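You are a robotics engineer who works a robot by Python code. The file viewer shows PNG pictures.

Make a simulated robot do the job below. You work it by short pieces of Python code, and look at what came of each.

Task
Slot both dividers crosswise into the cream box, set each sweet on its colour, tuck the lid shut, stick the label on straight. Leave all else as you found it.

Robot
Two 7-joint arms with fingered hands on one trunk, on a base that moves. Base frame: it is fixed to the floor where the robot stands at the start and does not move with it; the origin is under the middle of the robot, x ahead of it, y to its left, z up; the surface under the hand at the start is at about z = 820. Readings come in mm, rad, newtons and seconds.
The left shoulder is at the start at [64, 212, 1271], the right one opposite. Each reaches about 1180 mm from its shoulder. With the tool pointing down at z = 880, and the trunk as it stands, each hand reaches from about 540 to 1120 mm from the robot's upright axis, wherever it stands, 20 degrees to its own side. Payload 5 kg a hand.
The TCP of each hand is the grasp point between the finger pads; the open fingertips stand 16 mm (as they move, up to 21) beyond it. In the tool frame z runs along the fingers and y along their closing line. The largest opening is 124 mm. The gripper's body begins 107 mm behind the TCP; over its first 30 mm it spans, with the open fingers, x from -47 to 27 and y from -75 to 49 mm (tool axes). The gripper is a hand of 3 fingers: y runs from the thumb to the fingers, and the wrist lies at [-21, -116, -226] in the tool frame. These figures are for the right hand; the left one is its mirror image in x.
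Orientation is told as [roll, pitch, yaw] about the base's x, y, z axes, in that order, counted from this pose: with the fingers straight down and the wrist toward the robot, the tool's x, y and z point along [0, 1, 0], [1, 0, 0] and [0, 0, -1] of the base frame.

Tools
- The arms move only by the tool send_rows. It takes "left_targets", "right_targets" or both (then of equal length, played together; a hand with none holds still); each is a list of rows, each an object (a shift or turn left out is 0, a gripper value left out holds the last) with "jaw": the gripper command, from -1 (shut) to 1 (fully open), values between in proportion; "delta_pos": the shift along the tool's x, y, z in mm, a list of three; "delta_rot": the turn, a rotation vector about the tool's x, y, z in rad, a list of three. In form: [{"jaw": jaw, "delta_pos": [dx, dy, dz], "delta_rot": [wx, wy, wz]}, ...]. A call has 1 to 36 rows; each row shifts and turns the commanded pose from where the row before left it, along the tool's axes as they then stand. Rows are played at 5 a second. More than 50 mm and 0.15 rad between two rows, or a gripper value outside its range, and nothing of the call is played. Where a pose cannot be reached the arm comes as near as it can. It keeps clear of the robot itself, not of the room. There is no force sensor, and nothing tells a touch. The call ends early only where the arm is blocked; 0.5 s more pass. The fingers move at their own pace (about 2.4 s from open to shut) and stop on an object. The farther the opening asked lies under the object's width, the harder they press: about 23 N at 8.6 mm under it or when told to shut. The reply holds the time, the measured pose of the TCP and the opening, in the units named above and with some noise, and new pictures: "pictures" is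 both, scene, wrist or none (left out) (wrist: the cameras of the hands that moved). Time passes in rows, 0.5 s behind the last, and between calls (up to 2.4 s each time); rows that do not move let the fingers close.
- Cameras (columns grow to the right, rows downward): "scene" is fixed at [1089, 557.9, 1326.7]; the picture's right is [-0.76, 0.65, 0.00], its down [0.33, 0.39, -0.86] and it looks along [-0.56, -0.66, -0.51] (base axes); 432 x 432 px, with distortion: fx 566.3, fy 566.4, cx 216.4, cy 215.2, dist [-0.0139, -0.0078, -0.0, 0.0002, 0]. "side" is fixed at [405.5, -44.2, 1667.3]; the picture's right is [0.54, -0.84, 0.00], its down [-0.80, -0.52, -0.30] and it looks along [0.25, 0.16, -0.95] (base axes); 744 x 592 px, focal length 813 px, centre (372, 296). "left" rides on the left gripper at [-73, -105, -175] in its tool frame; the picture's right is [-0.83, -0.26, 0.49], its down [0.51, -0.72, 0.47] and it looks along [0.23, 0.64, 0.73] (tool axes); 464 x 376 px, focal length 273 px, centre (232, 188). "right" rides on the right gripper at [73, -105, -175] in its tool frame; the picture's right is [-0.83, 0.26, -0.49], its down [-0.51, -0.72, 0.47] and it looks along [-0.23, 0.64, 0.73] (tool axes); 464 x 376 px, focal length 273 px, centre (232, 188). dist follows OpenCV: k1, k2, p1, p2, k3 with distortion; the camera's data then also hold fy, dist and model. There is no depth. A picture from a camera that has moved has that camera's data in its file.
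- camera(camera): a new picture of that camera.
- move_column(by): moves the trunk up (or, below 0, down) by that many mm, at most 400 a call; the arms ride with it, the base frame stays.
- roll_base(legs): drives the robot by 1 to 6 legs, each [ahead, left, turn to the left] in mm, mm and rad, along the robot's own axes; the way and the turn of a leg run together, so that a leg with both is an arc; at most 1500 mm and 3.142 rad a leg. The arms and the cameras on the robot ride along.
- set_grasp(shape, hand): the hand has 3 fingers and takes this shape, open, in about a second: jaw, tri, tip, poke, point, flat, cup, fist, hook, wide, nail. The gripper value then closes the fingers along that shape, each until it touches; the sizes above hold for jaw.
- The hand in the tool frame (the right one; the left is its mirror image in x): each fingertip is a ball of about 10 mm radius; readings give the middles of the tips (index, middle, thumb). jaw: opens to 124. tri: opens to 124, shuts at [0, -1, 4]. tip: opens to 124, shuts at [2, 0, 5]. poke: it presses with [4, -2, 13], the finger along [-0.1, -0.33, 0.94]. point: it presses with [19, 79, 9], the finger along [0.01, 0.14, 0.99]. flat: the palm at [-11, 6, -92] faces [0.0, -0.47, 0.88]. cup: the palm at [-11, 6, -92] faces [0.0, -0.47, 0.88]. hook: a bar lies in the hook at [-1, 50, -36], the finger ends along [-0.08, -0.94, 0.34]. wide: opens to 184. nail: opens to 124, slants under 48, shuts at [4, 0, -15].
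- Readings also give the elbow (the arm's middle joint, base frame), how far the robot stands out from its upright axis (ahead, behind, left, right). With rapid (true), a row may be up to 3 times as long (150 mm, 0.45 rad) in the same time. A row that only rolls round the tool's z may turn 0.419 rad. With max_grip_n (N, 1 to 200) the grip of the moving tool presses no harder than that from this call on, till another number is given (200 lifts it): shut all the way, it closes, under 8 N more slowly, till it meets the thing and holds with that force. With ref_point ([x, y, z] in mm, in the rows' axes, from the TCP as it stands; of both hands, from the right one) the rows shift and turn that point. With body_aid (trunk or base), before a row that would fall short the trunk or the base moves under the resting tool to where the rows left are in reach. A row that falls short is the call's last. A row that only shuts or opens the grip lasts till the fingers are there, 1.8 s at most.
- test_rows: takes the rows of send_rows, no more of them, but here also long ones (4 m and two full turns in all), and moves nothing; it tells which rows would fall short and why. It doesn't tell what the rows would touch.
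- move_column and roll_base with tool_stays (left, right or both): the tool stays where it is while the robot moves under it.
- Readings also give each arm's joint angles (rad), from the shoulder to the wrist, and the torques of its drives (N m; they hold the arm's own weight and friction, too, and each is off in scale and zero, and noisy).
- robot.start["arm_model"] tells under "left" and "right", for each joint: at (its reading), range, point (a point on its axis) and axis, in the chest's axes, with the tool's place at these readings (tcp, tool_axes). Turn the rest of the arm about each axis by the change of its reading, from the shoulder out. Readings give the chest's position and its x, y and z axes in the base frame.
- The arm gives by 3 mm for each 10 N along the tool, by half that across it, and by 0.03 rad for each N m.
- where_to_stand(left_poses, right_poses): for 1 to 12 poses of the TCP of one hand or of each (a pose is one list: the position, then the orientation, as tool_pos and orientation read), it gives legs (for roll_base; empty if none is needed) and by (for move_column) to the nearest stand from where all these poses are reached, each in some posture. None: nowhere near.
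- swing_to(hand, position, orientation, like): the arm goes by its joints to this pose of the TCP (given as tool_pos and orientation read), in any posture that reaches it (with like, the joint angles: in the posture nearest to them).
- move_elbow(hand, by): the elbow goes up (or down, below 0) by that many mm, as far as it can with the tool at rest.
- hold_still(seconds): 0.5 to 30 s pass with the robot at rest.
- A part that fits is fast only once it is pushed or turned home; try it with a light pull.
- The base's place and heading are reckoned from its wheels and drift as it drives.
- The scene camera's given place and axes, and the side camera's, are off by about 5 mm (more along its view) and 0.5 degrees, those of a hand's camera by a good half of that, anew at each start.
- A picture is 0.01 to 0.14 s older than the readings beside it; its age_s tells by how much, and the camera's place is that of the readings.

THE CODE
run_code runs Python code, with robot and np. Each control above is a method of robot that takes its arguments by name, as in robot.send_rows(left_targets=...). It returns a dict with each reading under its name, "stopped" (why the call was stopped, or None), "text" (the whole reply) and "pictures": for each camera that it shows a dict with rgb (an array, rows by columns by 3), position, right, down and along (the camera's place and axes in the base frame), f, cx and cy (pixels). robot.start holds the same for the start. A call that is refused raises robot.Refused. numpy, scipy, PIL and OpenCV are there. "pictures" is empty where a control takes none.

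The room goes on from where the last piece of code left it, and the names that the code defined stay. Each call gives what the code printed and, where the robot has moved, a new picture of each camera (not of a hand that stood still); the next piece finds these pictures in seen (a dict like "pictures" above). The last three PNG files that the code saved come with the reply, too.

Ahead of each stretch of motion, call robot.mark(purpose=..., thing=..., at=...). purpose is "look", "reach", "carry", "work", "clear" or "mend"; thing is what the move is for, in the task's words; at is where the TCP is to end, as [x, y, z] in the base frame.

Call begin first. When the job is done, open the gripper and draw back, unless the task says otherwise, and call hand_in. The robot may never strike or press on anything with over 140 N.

Request:
begin()

```text
The code runs in /workdir/runs/start0.
t: 0.0
left_tool_pos: [669.6, 306.8, 1005.4]
left_orientation: [0.0, -0.001, 0.0]
left_finger_gap: 123.7
left_shape: jaw
left_fingertips: [[-8.7, 70.9, 4.4], [16.2, 71.3, 5.3], [0.4, -72.1, 2.3]]
left_joint angles: [0.867, 0.496, -0.033, 2.138, 0.497, -1.855, 0.297]
left_joint torques: [25.52, 17.05, 5.1, 11.85, 0.07, 1.45, -0.03]
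left_elbow: [275.3, 438.9, 901.7]
right_tool_pos: [764.1, -190.1, 1005.3]
right_orientation: [0.0, -0.002, 0.002]
right_finger_gap: 123.6
right_shape: jaw
right_fingertips: [[8.8, 71.0, 3.9], [-16.1, 71.7, 5.4], [-0.4, -72.3, 1.5]]
right_joint angles: [1.051, 0.288, -0.232, 1.925, 0.284, -1.827, 0.321]
right_joint torques: [37.37, 3.09, 4.22, 8.6, 0.33, 1.54, 0.31]
right_elbow: [361.6, -340.1, 915.9]
trunk travel left (down, up): [-463.0, 101.0]
robot x, y, heading: [-5.9, -0.2, 0.003]
stands out: [859.0, 260.0, 524.0, 418.0]
chest position: [45.7, 0.1, 1278.3]
chest axes: [[0.9108, 0.0, -0.4128], [0.0, 1.0, 0.0], [0.4128, 0.0, 0.9108]]
at 0 s; pictures: scene, right, left, side
```

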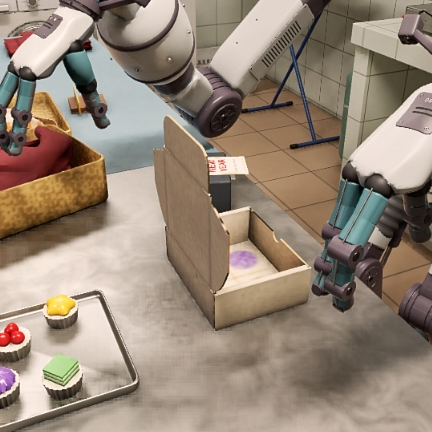

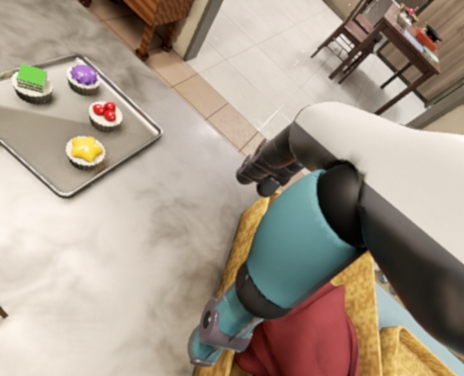

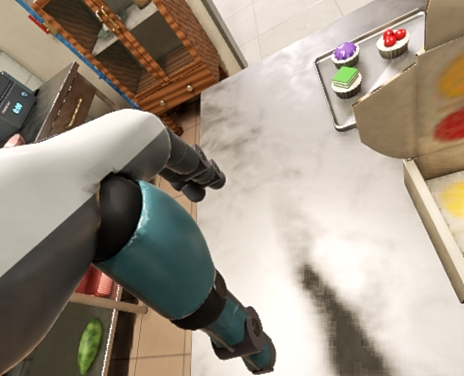

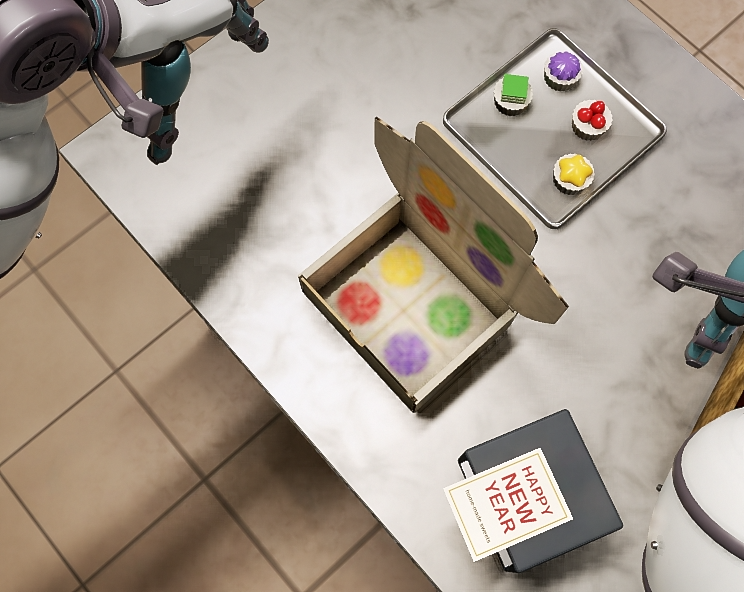

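```python
from PIL import Image
import json
print(robot.start.keys())
print(robot.start['text'])
print(json.dumps(robot.start['arm_model'],default=str))
P0=robot.start['pictures']
for k,v in P0.items():
    print(k,{a:(b if a!='rgb' else b.shape) for a,b in v.items()})
def save(img,name,s=2,box=None):
    im=Image.fromarray(img)
    if box: im=im.crop(box)
    im=im.resize((int(im.width*s),int(im.height*s)),Image.LANCZOS); im.save(name)
save(P0['side']['rgb'],'a.png',2)
save(P0['scene']['rgb'],'b.png',3)
save(P0['left']['rgb'],'c.png',3)
```

```text
dict_keys(['stopped', 'text', 't', 'left_tool_pos', 'left_orientation', 'left_finger_gap', 'left_shape', 'left_fingertips', 'left_joint angles', 'left_joint torques', 'left_elbow', 'right_tool_pos', 'right_orientation', 'right_finger_gap', 'right_shape', 'right_fingertips', 'right_joint angles', 'right_joint torques', 'right_elbow', 'trunk travel left (down, up)', 'robot x, y, heading', 'stands out', 'chest position', 'chest axes', 'pictures', 'arm_model'])
t: 0.0
left_tool_pos: [669.6, 306.8, 1005.4]
left_orientation: [0.0, -0.001, 0.0]
left_finger_gap: 123.7
left_shape: jaw
left_fingertips: [[-8.7, 70.9, 4.4], [16.2, 71.3, 5.3], [0.4, -72.1, 2.3]]
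left_joint angles: [0.867, 0.496, -0.033, 2.138, 0.497, -1.855, 0.297]
left_joint torques: [25.52, 17.05, 5.1, 11.85, 0.07, 1.45, -0.03]
left_elbow: [275.3, 438.9, 901.7]
right_tool_pos: [764.1, -190.1, 1005.3]
right_orientation: [0.0, -0.002, 0.002]
right_finger_gap: 123.6
right_shape: jaw
right_fingertips: [[8.8, 71.0, 3.9], [-16.1, 71.7, 5.4], [-0.4, -72.3, 1.5]]
right_joint angles: [1.051, 0.288, -0.232, 1.925, 0.284, -1.827, 0.321]
right_joint torques: [37.37, 3.09, 4.22, 8.6, 0.33, 1.54, 0.31]
right_elbow: [361.6, -340.1, 915.9]
trunk travel left (down, up): [-463.0, 101.0]
robot x, y, heading: [-5.9, -0.2, 0.003]
stands out: [859.0, 260.0, 524.0, 418.0]
chest position: [45.7, 0.1, 1278.3]
chest axes: [[0.9108, 0.0, -0.4128], [0.0, 1.0, 0.0], [0.4128, 0.0, 0.9108]]
{"left": {"at": [0.86743, 0.4955, -0.03316, 2.13855, 0.49829, -1.85476, 0.29653], "range": [[-1.15192, 2.96706], [-0.40143, 2.56563], [-2.56563, 2.56563], [0.03491, 2.51327], [-2.86234, 2.86234], [-2.00713, 2.00713], [-3.00197, 3.00197]], "point": [[20.0, 127.9, 0.0], [20.0, 211.7, 0.0], [116.3, 280.0, -81.7], [364.6, 438.1, -245.2], [425.1, 412.4, -115.1], [483.5, 328.2, 167.2], [531.7, 328.2, 140.8]], "axis": [[0.0, -1.0, 0.0], [0.6468, 0.0, 0.7627], [-0.6709, -0.4754, 0.569], [0.341, -0.8793, -0.3326], [-0.1943, 0.2802, -0.9401], [-0.14, -0.9564, -0.2562], [-0.8775, 0.0, 0.4795]], "slides": [false, false, false, false, false, false, false], "tcp": [681.9, 306.9, 9.5], "tool_axes": [[-0.0001, 1.0, -0.0003], [0.9111, 0.0002, 0.4122], [0.4122, -0.0002, -0.9111]]}, "right": {"at": [1.05034, 0.28746, -0.23213, 1.92562, 0.28397, -1.82666, 0.32132], "range": [[-1.15192, 2.96706], [-0.40143, 2.56563], [-2.56563, 2.56563], [0.03491, 2.51327], [-2.86234, 2.86234], [-2.00713, 2.00713], [-3.00197, 3.00197]], "point":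 [[20.0, -128.0, 0.0], [20.0, -211.7, 0.0], [139.4, -252.4, -68.4], [437.4, -339.5, -199.0], [503.0, -303.1, -73.9], [568.4, -211.4, 204.4], [616.6, -211.4, 178.1]], "axis": [[0.0, -1.0, 0.0], [-0.4973, 0.0, -0.8676], [0.832, -0.2836, -0.4769], [-0.125, -0.9332, 0.3368], [0.2178, 0.3054, 0.927], [0.1511, -0.9489, 0.2771], [0.8777, -0.0001, -0.4792]], "slides": [false, false, false, false, false, false, false], "tcp": [766.9, -190.1, 46.8], "tool_axes": [[0.0002, 1.0, 0.0001], [0.9109, -0.0003, 0.4126], [0.4126, 0.0, -0.9109]]}}
scene {'position': array([1089. ,  557.9, 1326.7]), 'right': array([-0.7633,  0.646 ,  0.    ]), 'down': array([ 0.3304,  0.3904, -0.8593]), 'along': array([-0.5552, -0.656 , -0.5114]), 'f': 566.3, 'cx': 216.4, 'cy': 215.2, 'fy': 566.4, 'dist': array([-0.0139, -0.0078, -0.    ,  0.0002,  0.    ]), 'model': 'radial', 'age_s': 0.043, 'rgb': (432, 432, 3)}
right {'position': array([ 657.5, -119.9, 1180. ]), 'right': array([ 0.2641, -0.8297,  0.4918]), 'down': array([-0.722 , -0.5082, -0.4696]), 'along': array([ 0.6395, -0.2311, -0.7332]), 'f': 273.0, 'cx': 232.0, 'cy': 188.0, 'age_s': 0.034, 'rgb': (376, 464, 3)}
left {'position': array([ 565.5,  234.2, 1180.8]), 'right': array([-0.2631, -0.8299, -0.4921]), 'down': array([-0.7223,  0.5075, -0.4698]), 'along': array([ 0.6396,  0.2319, -0.7329]), 'f': 273.0, 'cx': 232.0, 'cy': 188.0, 'age_s': 0.031, 'rgb': (376, 464, 3)}
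side {'position': array([ 405.5,  -44.2, 1667.3]), 'right': array([ 0.543 , -0.8397,  0.    ]), 'down': array([-0.8011, -0.518 , -0.2999]), 'along': array([ 0.2519,  0.1629, -0.954 ]), 'f': 813.3, 'cx': 372.0, 'cy': 296.0, 'age_s': 0.045, 'rgb': (592, 744, 3)}
at 0 s; pictures: a.png, b.png, c.png
```

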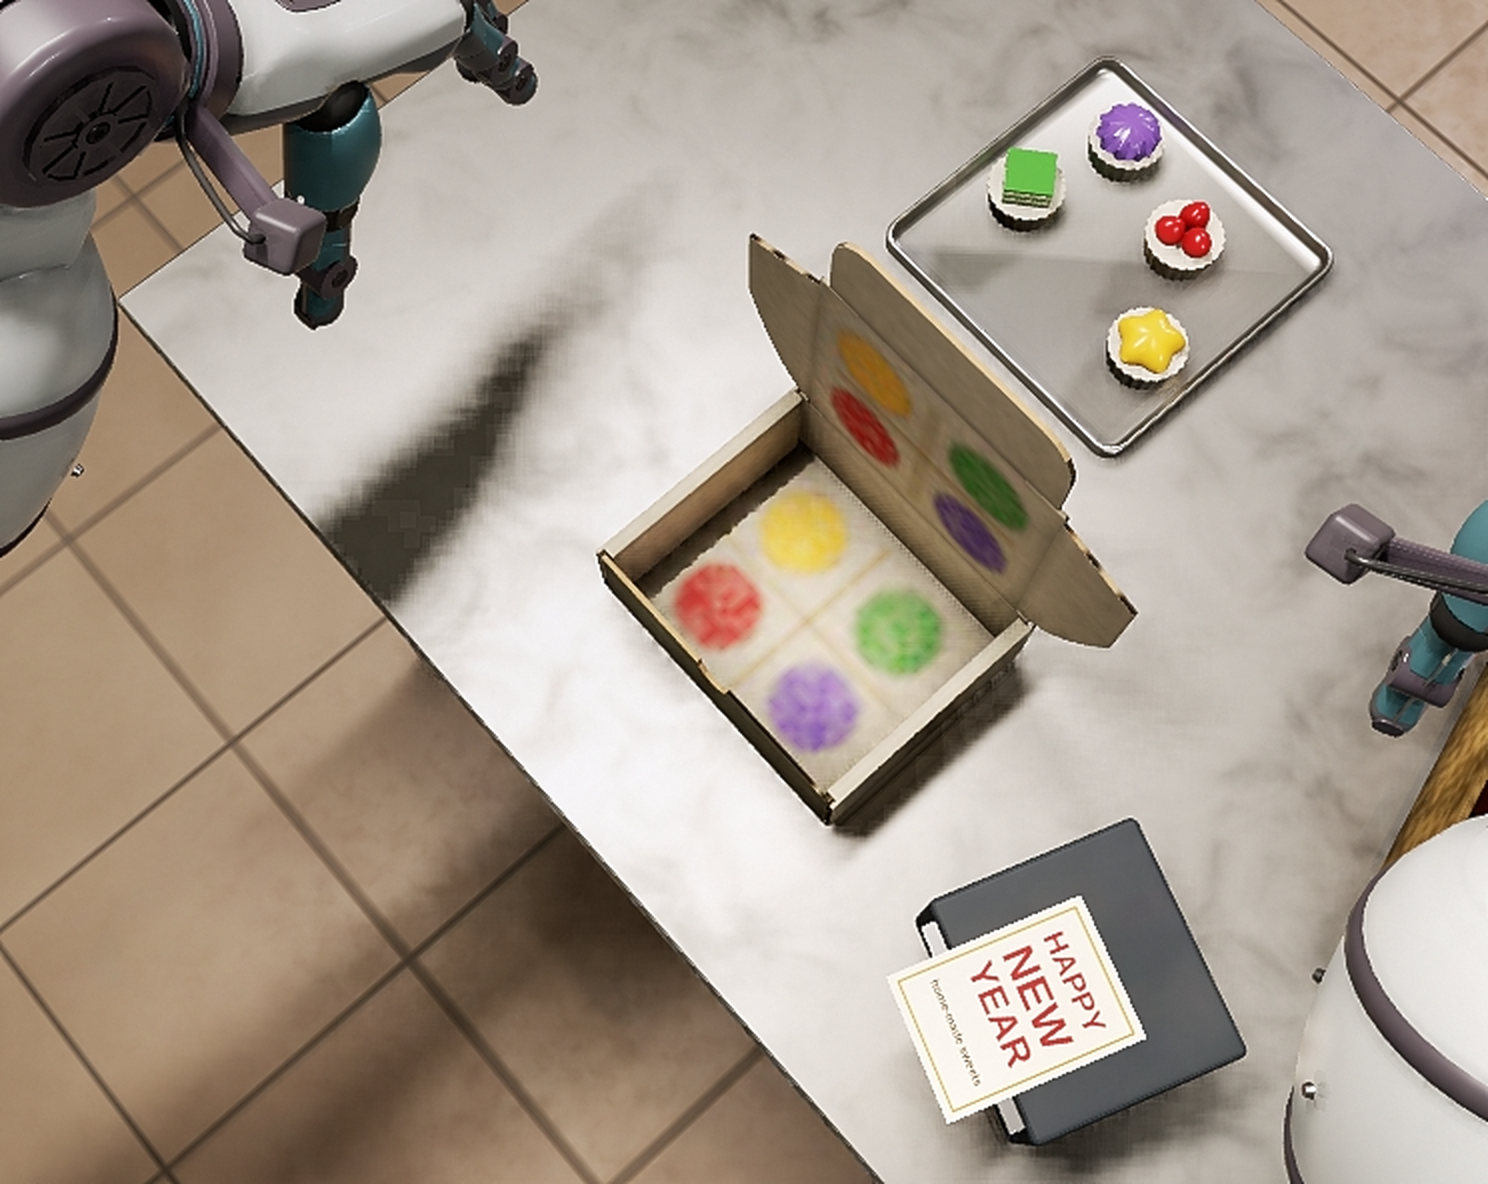

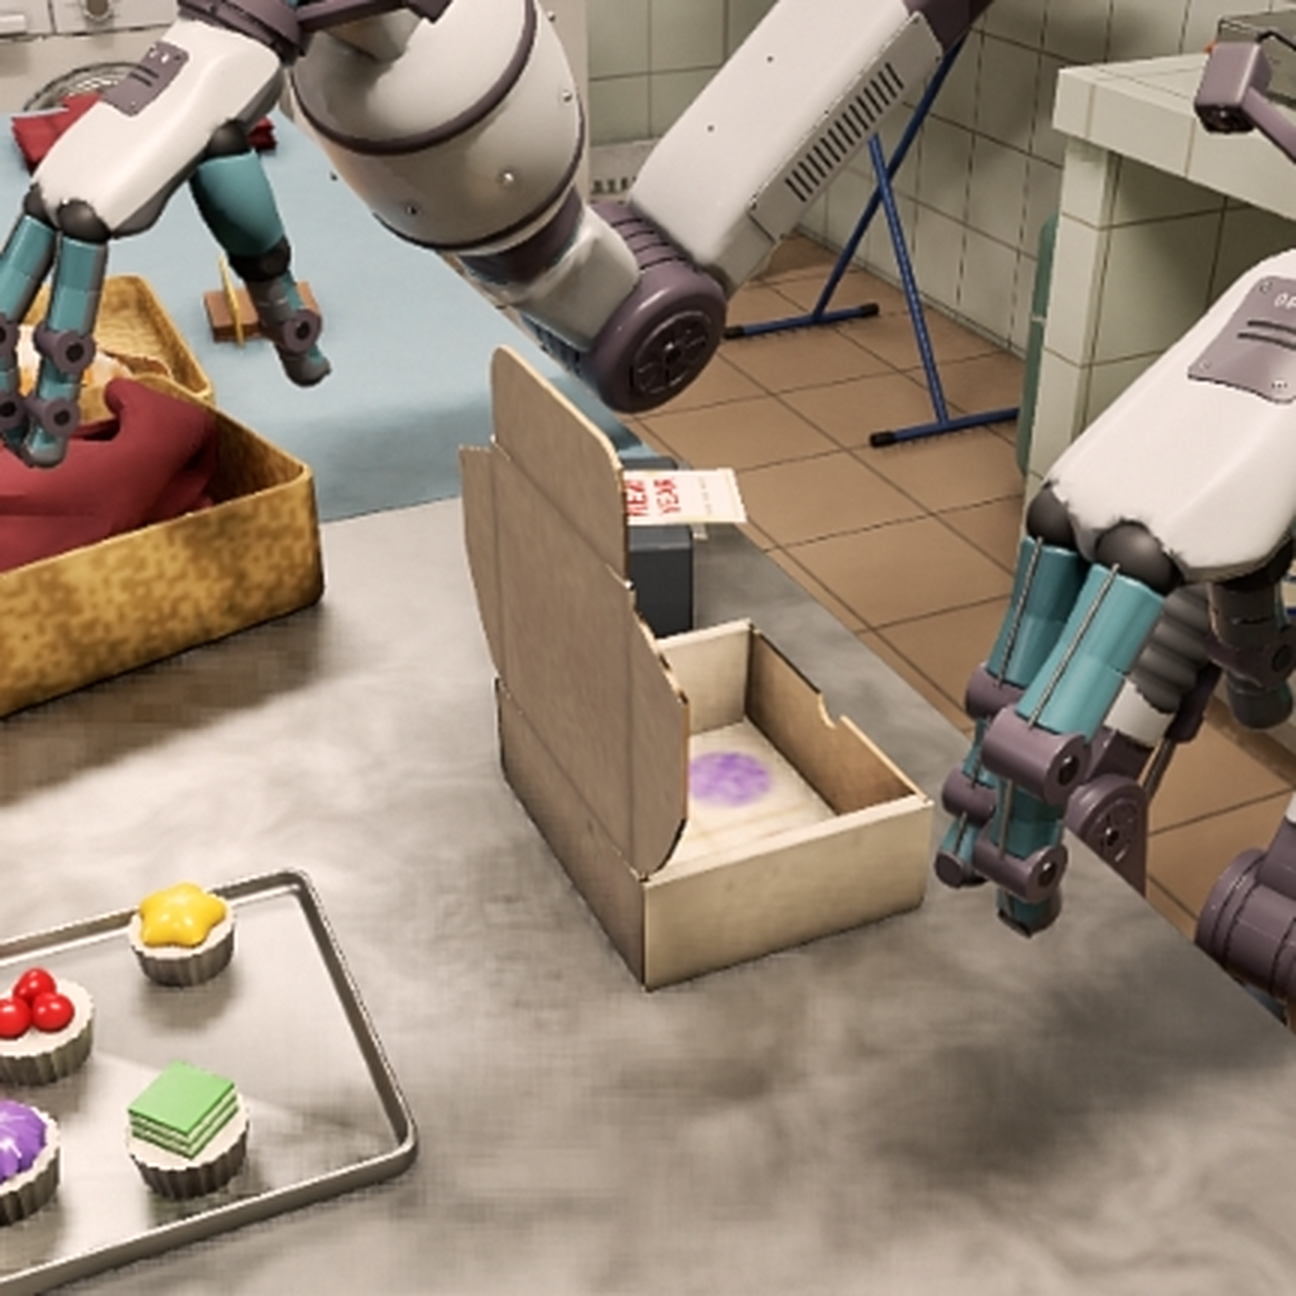

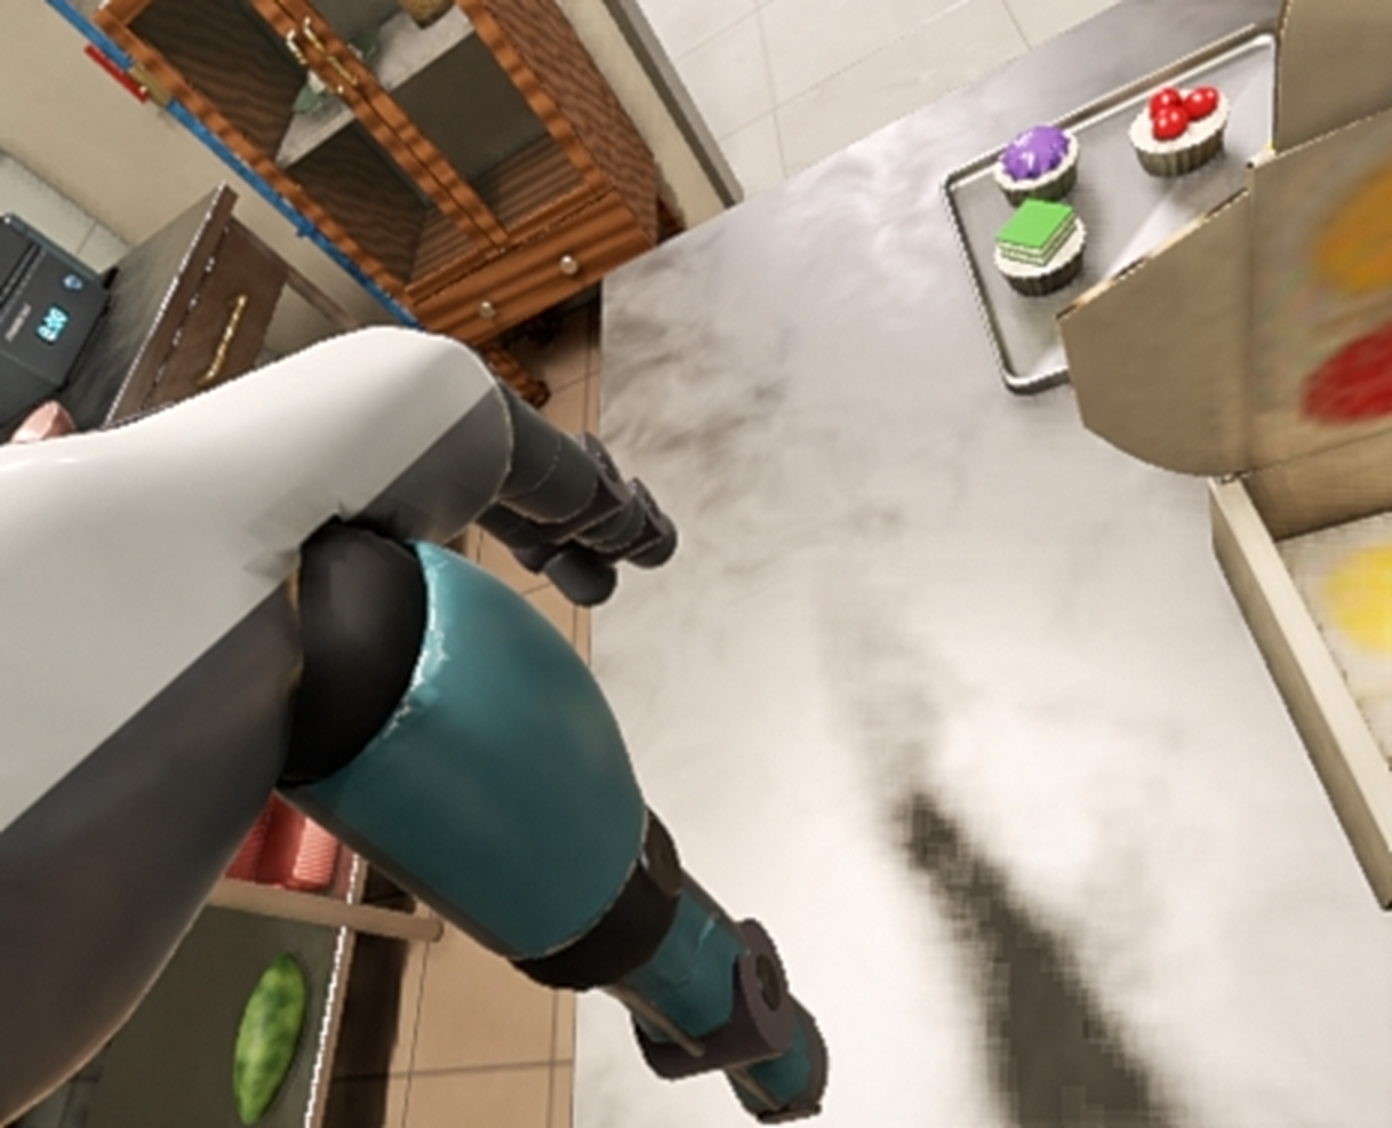

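```python
import cv2
def ray(c,u,v):
    x=(u-c['cx'])/c['f']; y=(v-c['cy'])/c.get('fy',c['f'])
    if 'dist' in c:
        K=np.array([[c['f'],0,c['cx']],[0,c.get('fy',c['f']),c['cy']],[0,0,1]])
        x,y=cv2.undistortPoints(np.array([[[u,v]]],float),K,np.array(c['dist'],float))[0,0]
    d=x*np.array(c['right'])+y*np.array(c['down'])+np.array(c['along'])
    return np.array(c['position'],float),d/np.linalg.norm(d)
def onz(c,u,v,z):
    o,d=ray(c,u,v); return o+d*(z-o[2])/d[2]
def proj(c,p):
    q=np.array(p,float)-c['position']
    x=q@c['right']/(q@c['along']); y=q@c['down']/(q@c['along'])
    if 'dist' in c:
        k1,k2,p1,p2,k3=c['dist']; r2=x*x+y*y; s=1+k1*r2+k2*r2*r2+k3*r2**3
        x,y=x*s+2*p1*x*y+p2*(r2+2*x*x), y*s+p1*(r2+2*y*y)+2*p2*x*y
    return np.array([c['cx']+c['f']*x,c['cy']+c.get('fy',c['f'])*y])
def tri(obs):
    A=np.zeros((3,3));b=np.zeros(3);R=[]
    for c,u,v in obs:
        o,d=ray(c,u,v);M=np.eye(3)-np.outer(d,d);A+=M;b+=M@o;R.append((o,M))
    p=np.linalg.solve(A,b)
    return p,[round(float(np.linalg.norm(M@(p-o))),1) for o,M in R]
np.set_printoptions(precision=1,suppress=True)
sc=P0['scene'];sd=P0['side']
print('stand',onz(sc,86,108,820))
print('table edge',onz(sc,108,173,820),onz(sc,153,166,820),onz(sc,245,178,820),onz(sc,400,312,820))
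print('basket',onz(sc,107,200,820),onz(sc,0,238,820))
print('side table',onz(sd,60,150,820),onz(sd,440,590,820),onz(sd,264,0,820),onz(sd,632,0,820),onz(sd,744,100,820))
save(sc['rgb'],'a.png',8,(0,20,170,180))
save(P0['right']['rgb'],'b.png',3)
```

```text
stand [ 446.7 -719.9  820. ]
table edge [ 597.8 -358.3  820. ] [ 510.7 -326.5  820. ] [ 403.6 -164.9  820. ] [514.6 266.  820. ]
basket [ 656.8 -263.2  820. ] [ 857.5 -265.8  820. ]
side table [581.9 499.9 820. ] [ 411.6 -119.6  820. ] [878.2 420.1 820. ] [1124.6   39.   820. ] [1071.8 -136.8  820. ]
at 0 s; pictures: a.png, b.png
```

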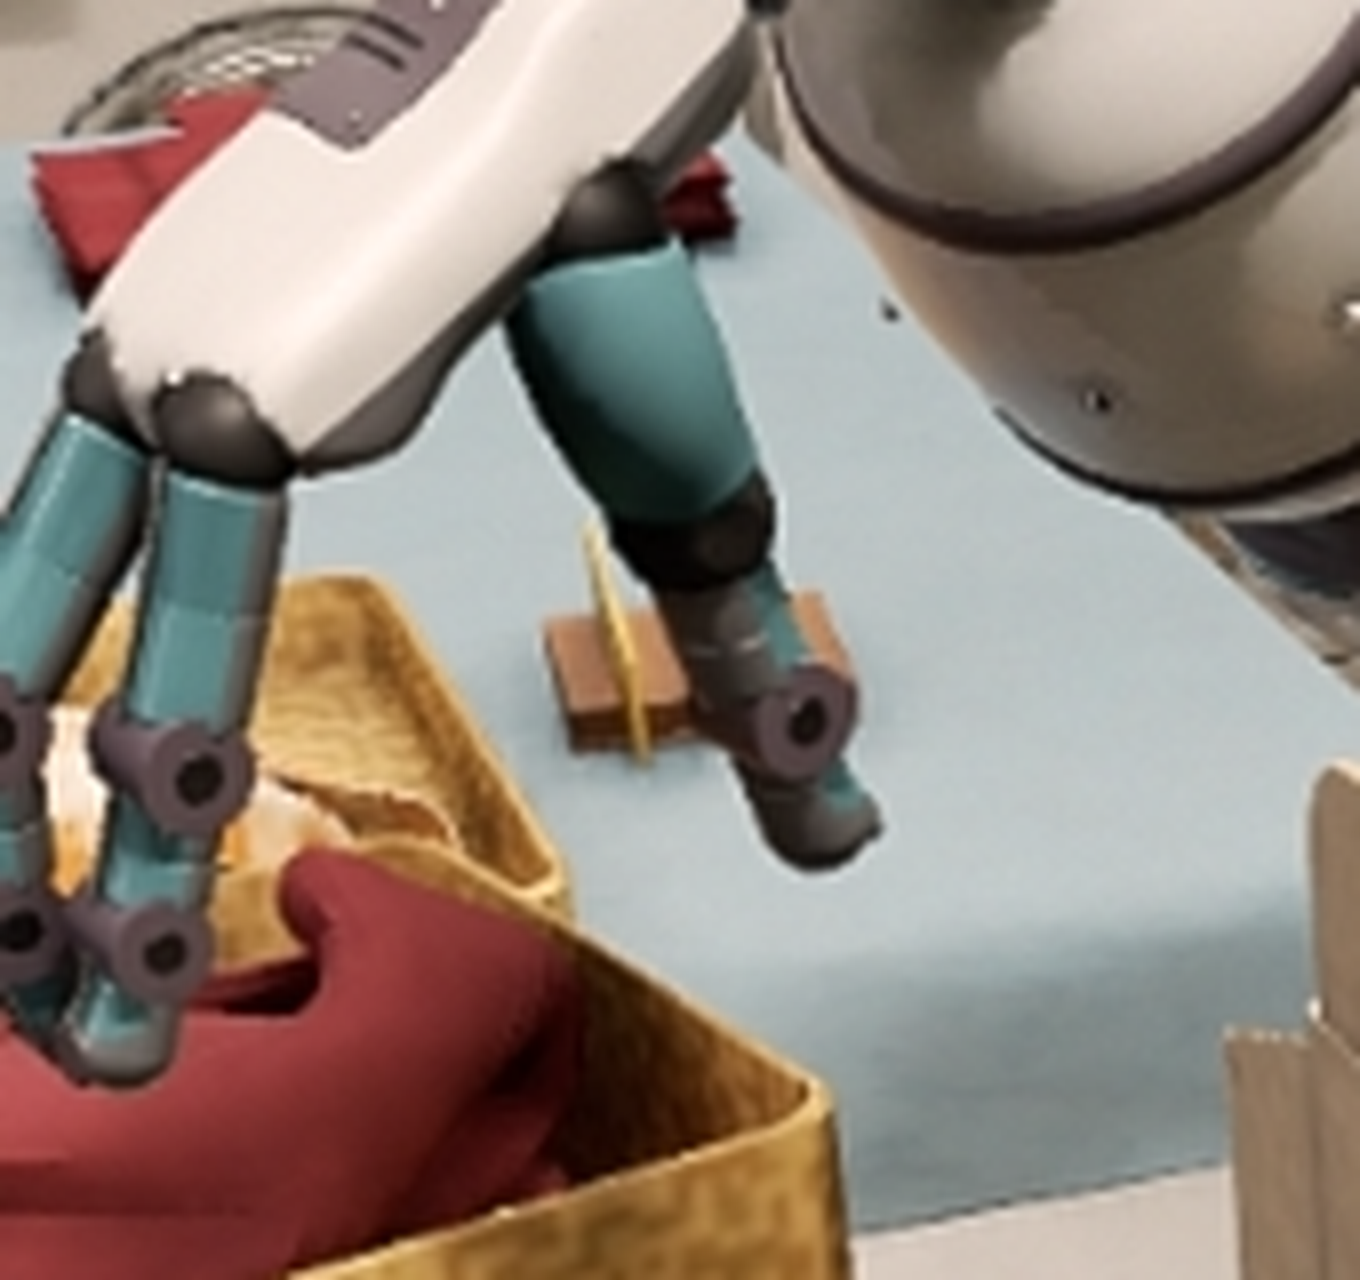

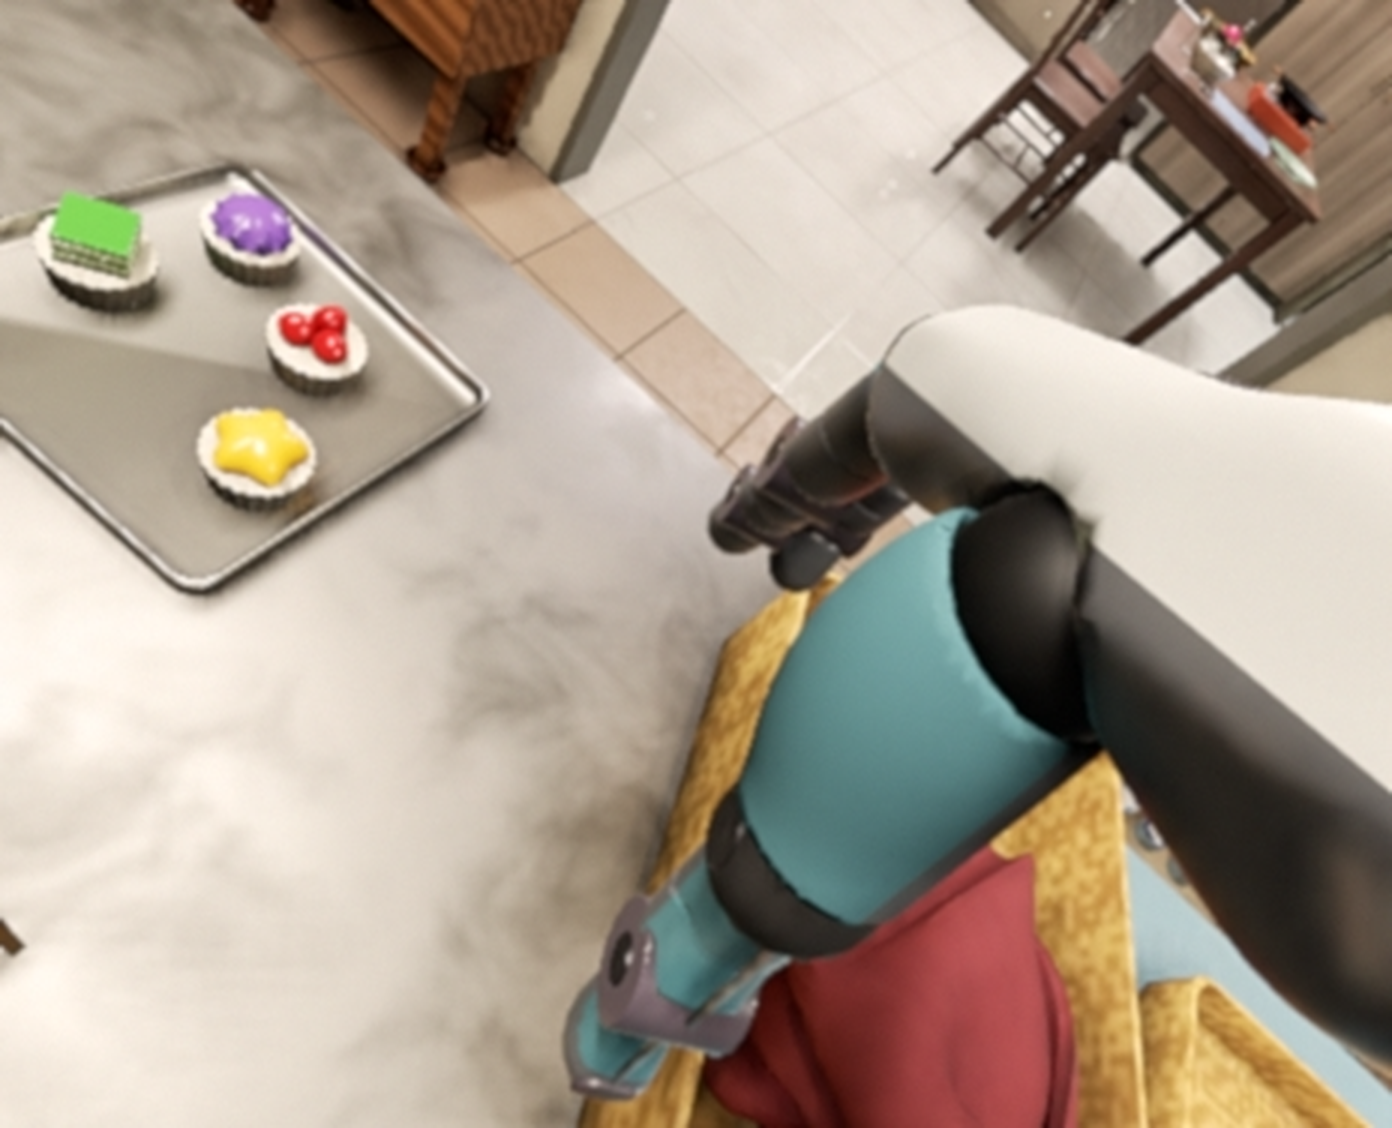

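```python
from PIL import ImageDraw
def grab(name,n=4):
    ims=[];c=None
    for i in range(n):
        r=robot.camera(camera=name); c=r['pictures'][name]; ims.append(c['rgb'].astype(float))
    c=dict(c); c['rgb']=np.clip(np.mean(ims,0)+.5,0,255).astype(np.uint8); return c
def zoom(c,box,s,name,pts=None,step=10,lines=None,gam=1.0):
    img=c['rgb']
    if gam!=1: img=(255*(img/255.)**gam).astype(np.uint8)
    im=Image.fromarray(img).crop(box); im=im.resize((int(im.width*s),int(im.height*s)),Image.BICUBIC)
    d=ImageDraw.Draw(im)
    f=lambda u,v:((u+0.5-box[0])*s,(v+0.5-box[1])*s)
    if step:
        for u in range((box[0]//step+1)*step,box[2],step):
            x,_=f(u,0); d.line([x,0,x,8],fill=(0,255,255)); d.text((x-8,9),str(u),fill=(0,255,255))
        for v in range((box[1]//step+1)*step,box[3],step):
            _,y=f(0,v); d.line([0,y,8,y],fill=(0,255,255)); d.text((10,y-5),str(v),fill=(0,255,255))
        for u in range((box[0]//step+1)*step,box[2],step):
            for v in range((box[1]//step+1)*step,box[3],step):
                x,y=f(u,v); d.ellipse([x-1,y-1,x+1,y+1],fill=(0,255,255))
    for p in (pts if pts is not None else []):
        x,y=f(*proj(c,p)); d.line([x-5,y,x+5,y],fill=(255,0,255)); d.line([x,y-5,x,y+5],fill=(255,0,255))
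    for L in (lines or []):
        d.line([f(*proj(c,p)) for p in L],fill=(0,255,0))
    im.save(name)
sc=grab('scene'); sd=grab('side')
zoom(sc,(140,105,320,340),6,'a.png')
zoom(sd,(290,105,580,425),4.5,'b.png')
print(robot.camera(camera='side')['text'])
```

```text
taken
at 0 s; pictures: a.png, b.png
```

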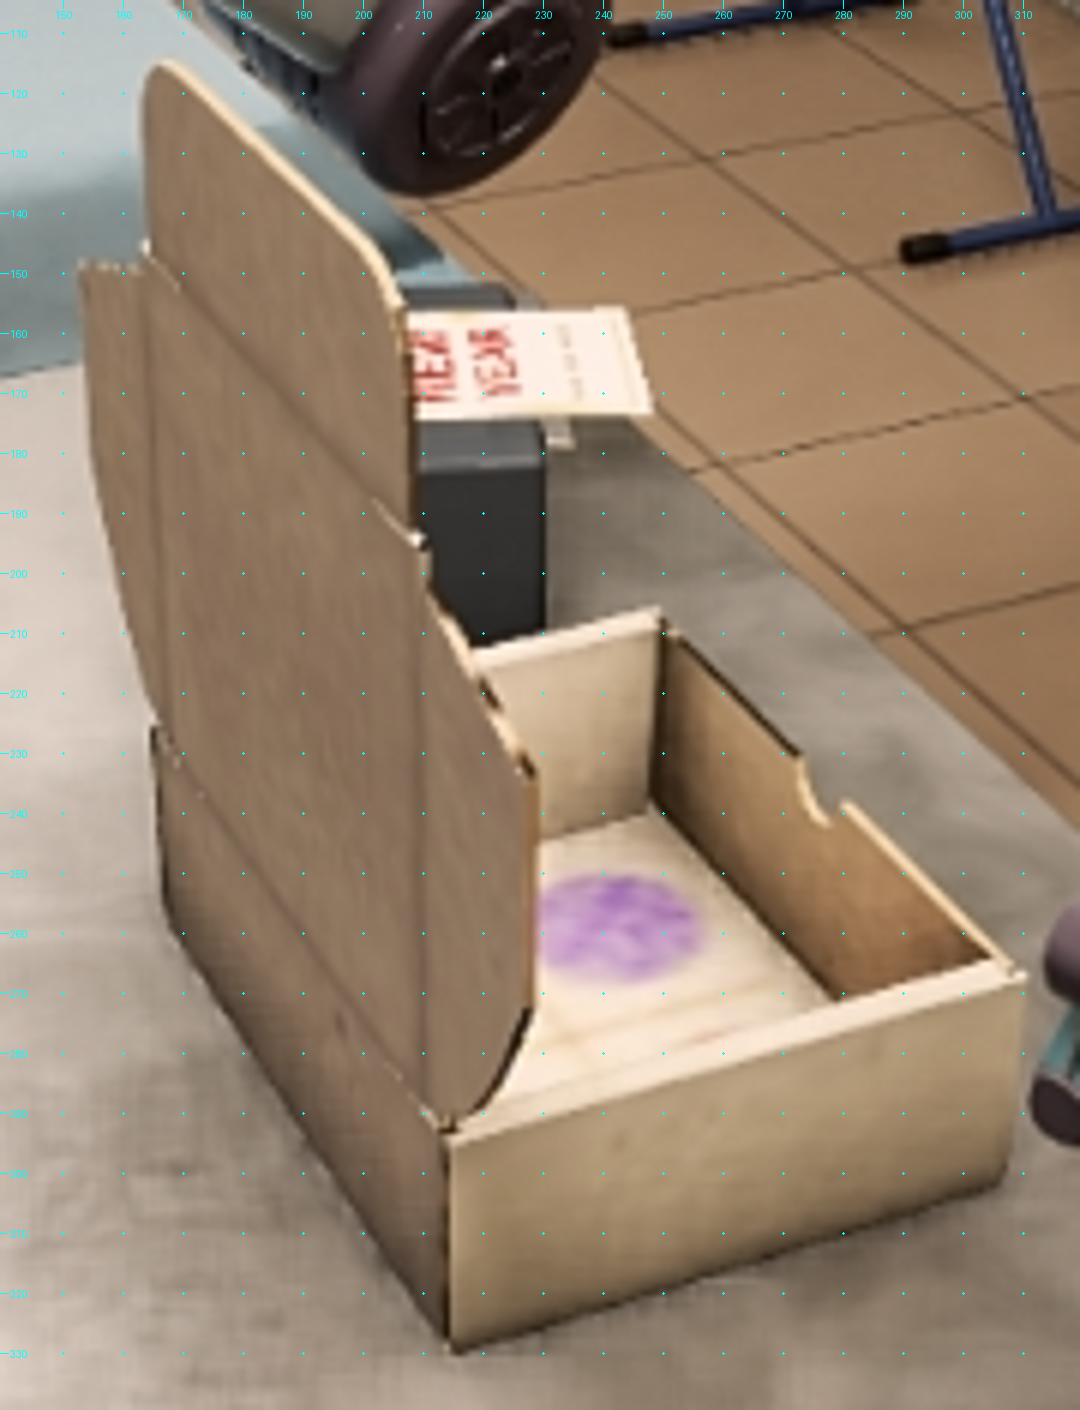

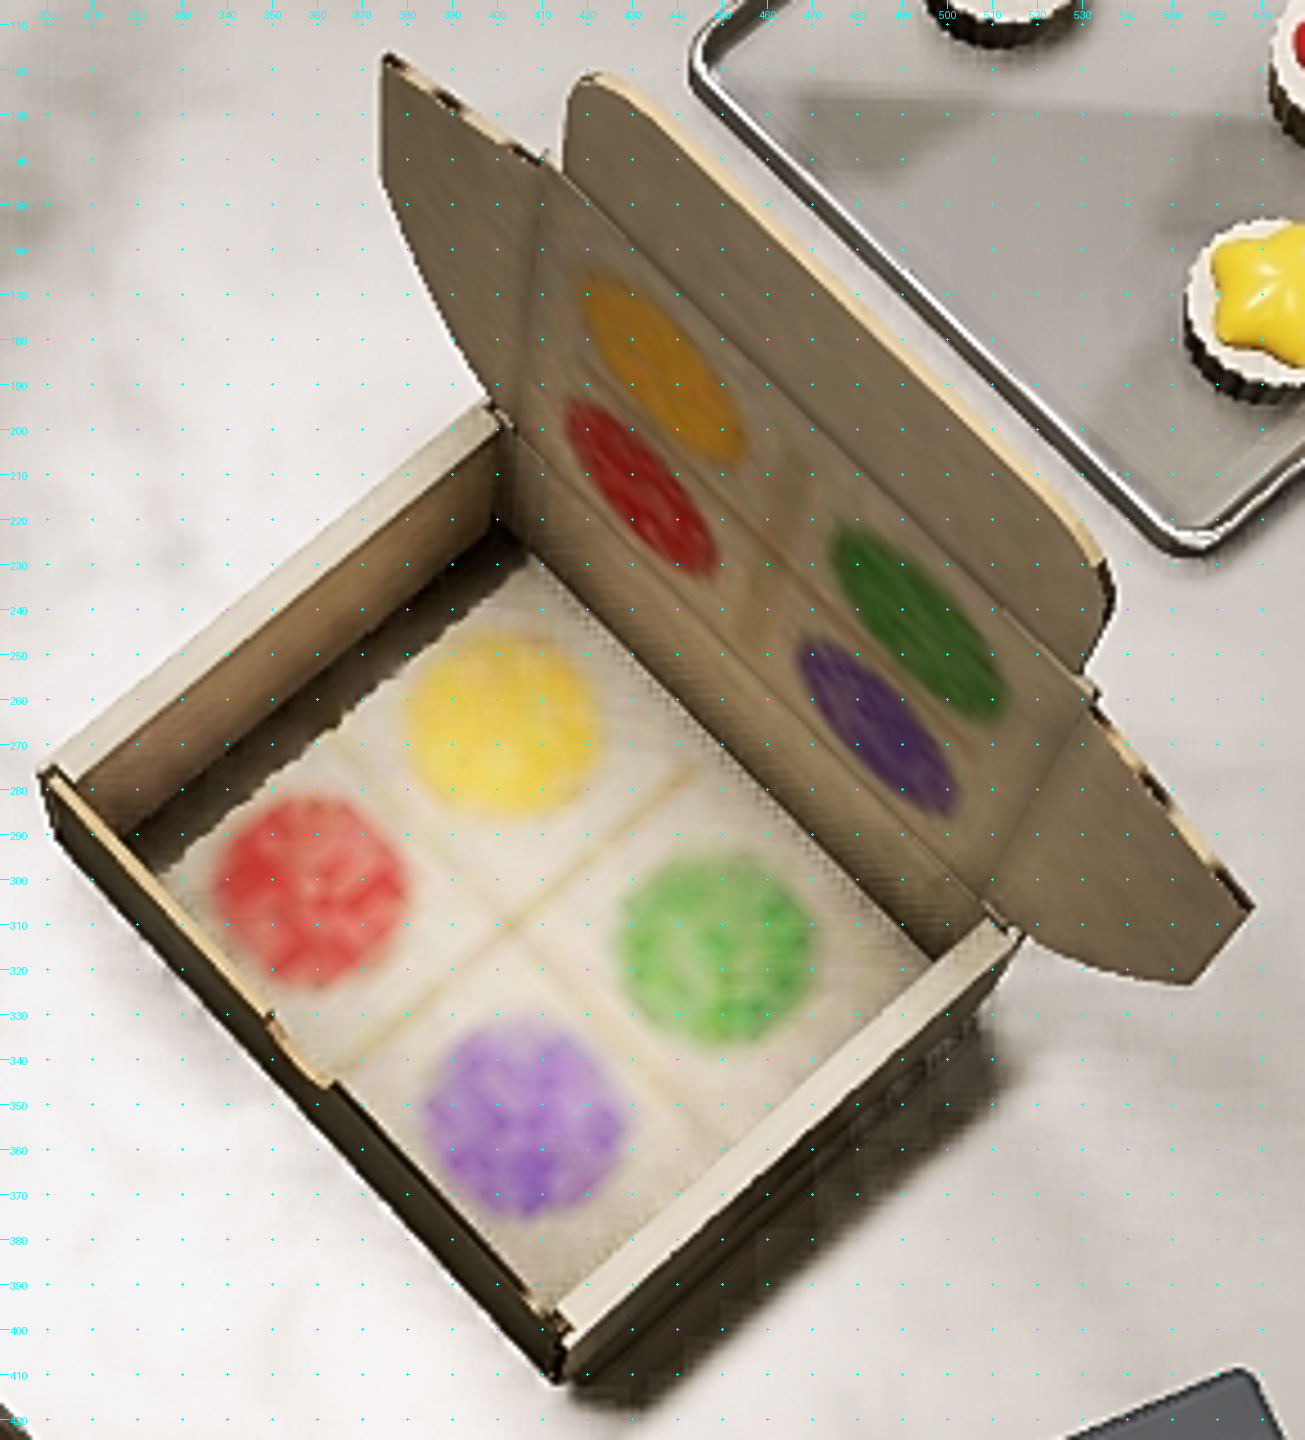

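```python
pts={
'LB top':((214.5,294),(398.5,194)),
'LF top':((310.5,267),(298.5,276)),
'RF top':((249.5,205.5),(414.5,404)),
'RB top':((165,226),(517,312)),
'Lwing tip':((228,232.5),(375.5,117.5)),
'Lwing low':((228,273),(374,144)),
'Rwing tip':((153,148.5),(568,306)),
'Rwing low':((155,180),(554,323)),
'lid L':((210,195),(411,140)),
'lid R':((163.5,147.5),(533,259)),
'purple spot':((241.5,259),(406,353)),
'label c1':((248,173),(444,488)),
'label c2':((243.5,155.5),(474,561)),
'yellow':((60.5,304),(575.5,170)),
'green':((60.7,364.5),(515.5,85.5)),
}
for k,(a,b) in pts.items():
    p,e=tri([(sc,*a),(sd,*b)]); print(k,p,e)
print(onz(sc,215,330,820),onz(sc,306.5,301.5,820),onz(sc,167.5,258,820),onz(sd,413,412,820),onz(sd,302,291,820))
zoom(sd,(430,390,640,585),6,'a.png')
zoom(sd,(435,20,675,235),5,'b.png')
zoom(sc,(0,280,150,432),7,'c.png')
```

```text
LB top [726.2 127.9 876. ] [1.5, 1.5]
LF top [591.4 166.1 876.2] [0.2, 0.2]
RF top [543.6  -4.6 879.4] [0.3, 0.3]
RB top [680.4 -42.5 877.7] [1.2, 1.2]
Lwing tip [735.5 163.  988.8] [1.9, 1.9]
Lwing low [736.  164.7 934.3] [2.1, 2.1]
Rwing tip [670.4 -77.4 989.5] [1.2, 1.2]
Rwing low [669.5 -77.4 937.7] [1.9, 1.9]
lid L [ 722.6  116.7 1012.1] [2.1, 2.1]
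lid R [ 683.3  -31.  1010.3] [1.5, 1.5]
purple spot [595.4  35.1 820.6] [0.2, 0.2]
label c1 [488.6 -69.1 894.9] [0.7, 0.7]
label c2 [ 448.1 -125.   895.9] [1.0, 1.0]
yellow [870.3 -15.2 845.9] [1.6, 1.6]
green [922.8  92.5 854.2] [2.4, 2.4]
[729.6 130.4 820. ] [595.  168.5 820. ] [680.8 -41.9 820. ] [545.8  -4.5 820. ] [592.5 167.9 820. ]
at 0 s; pictures: a.png, b.png, c.png
```

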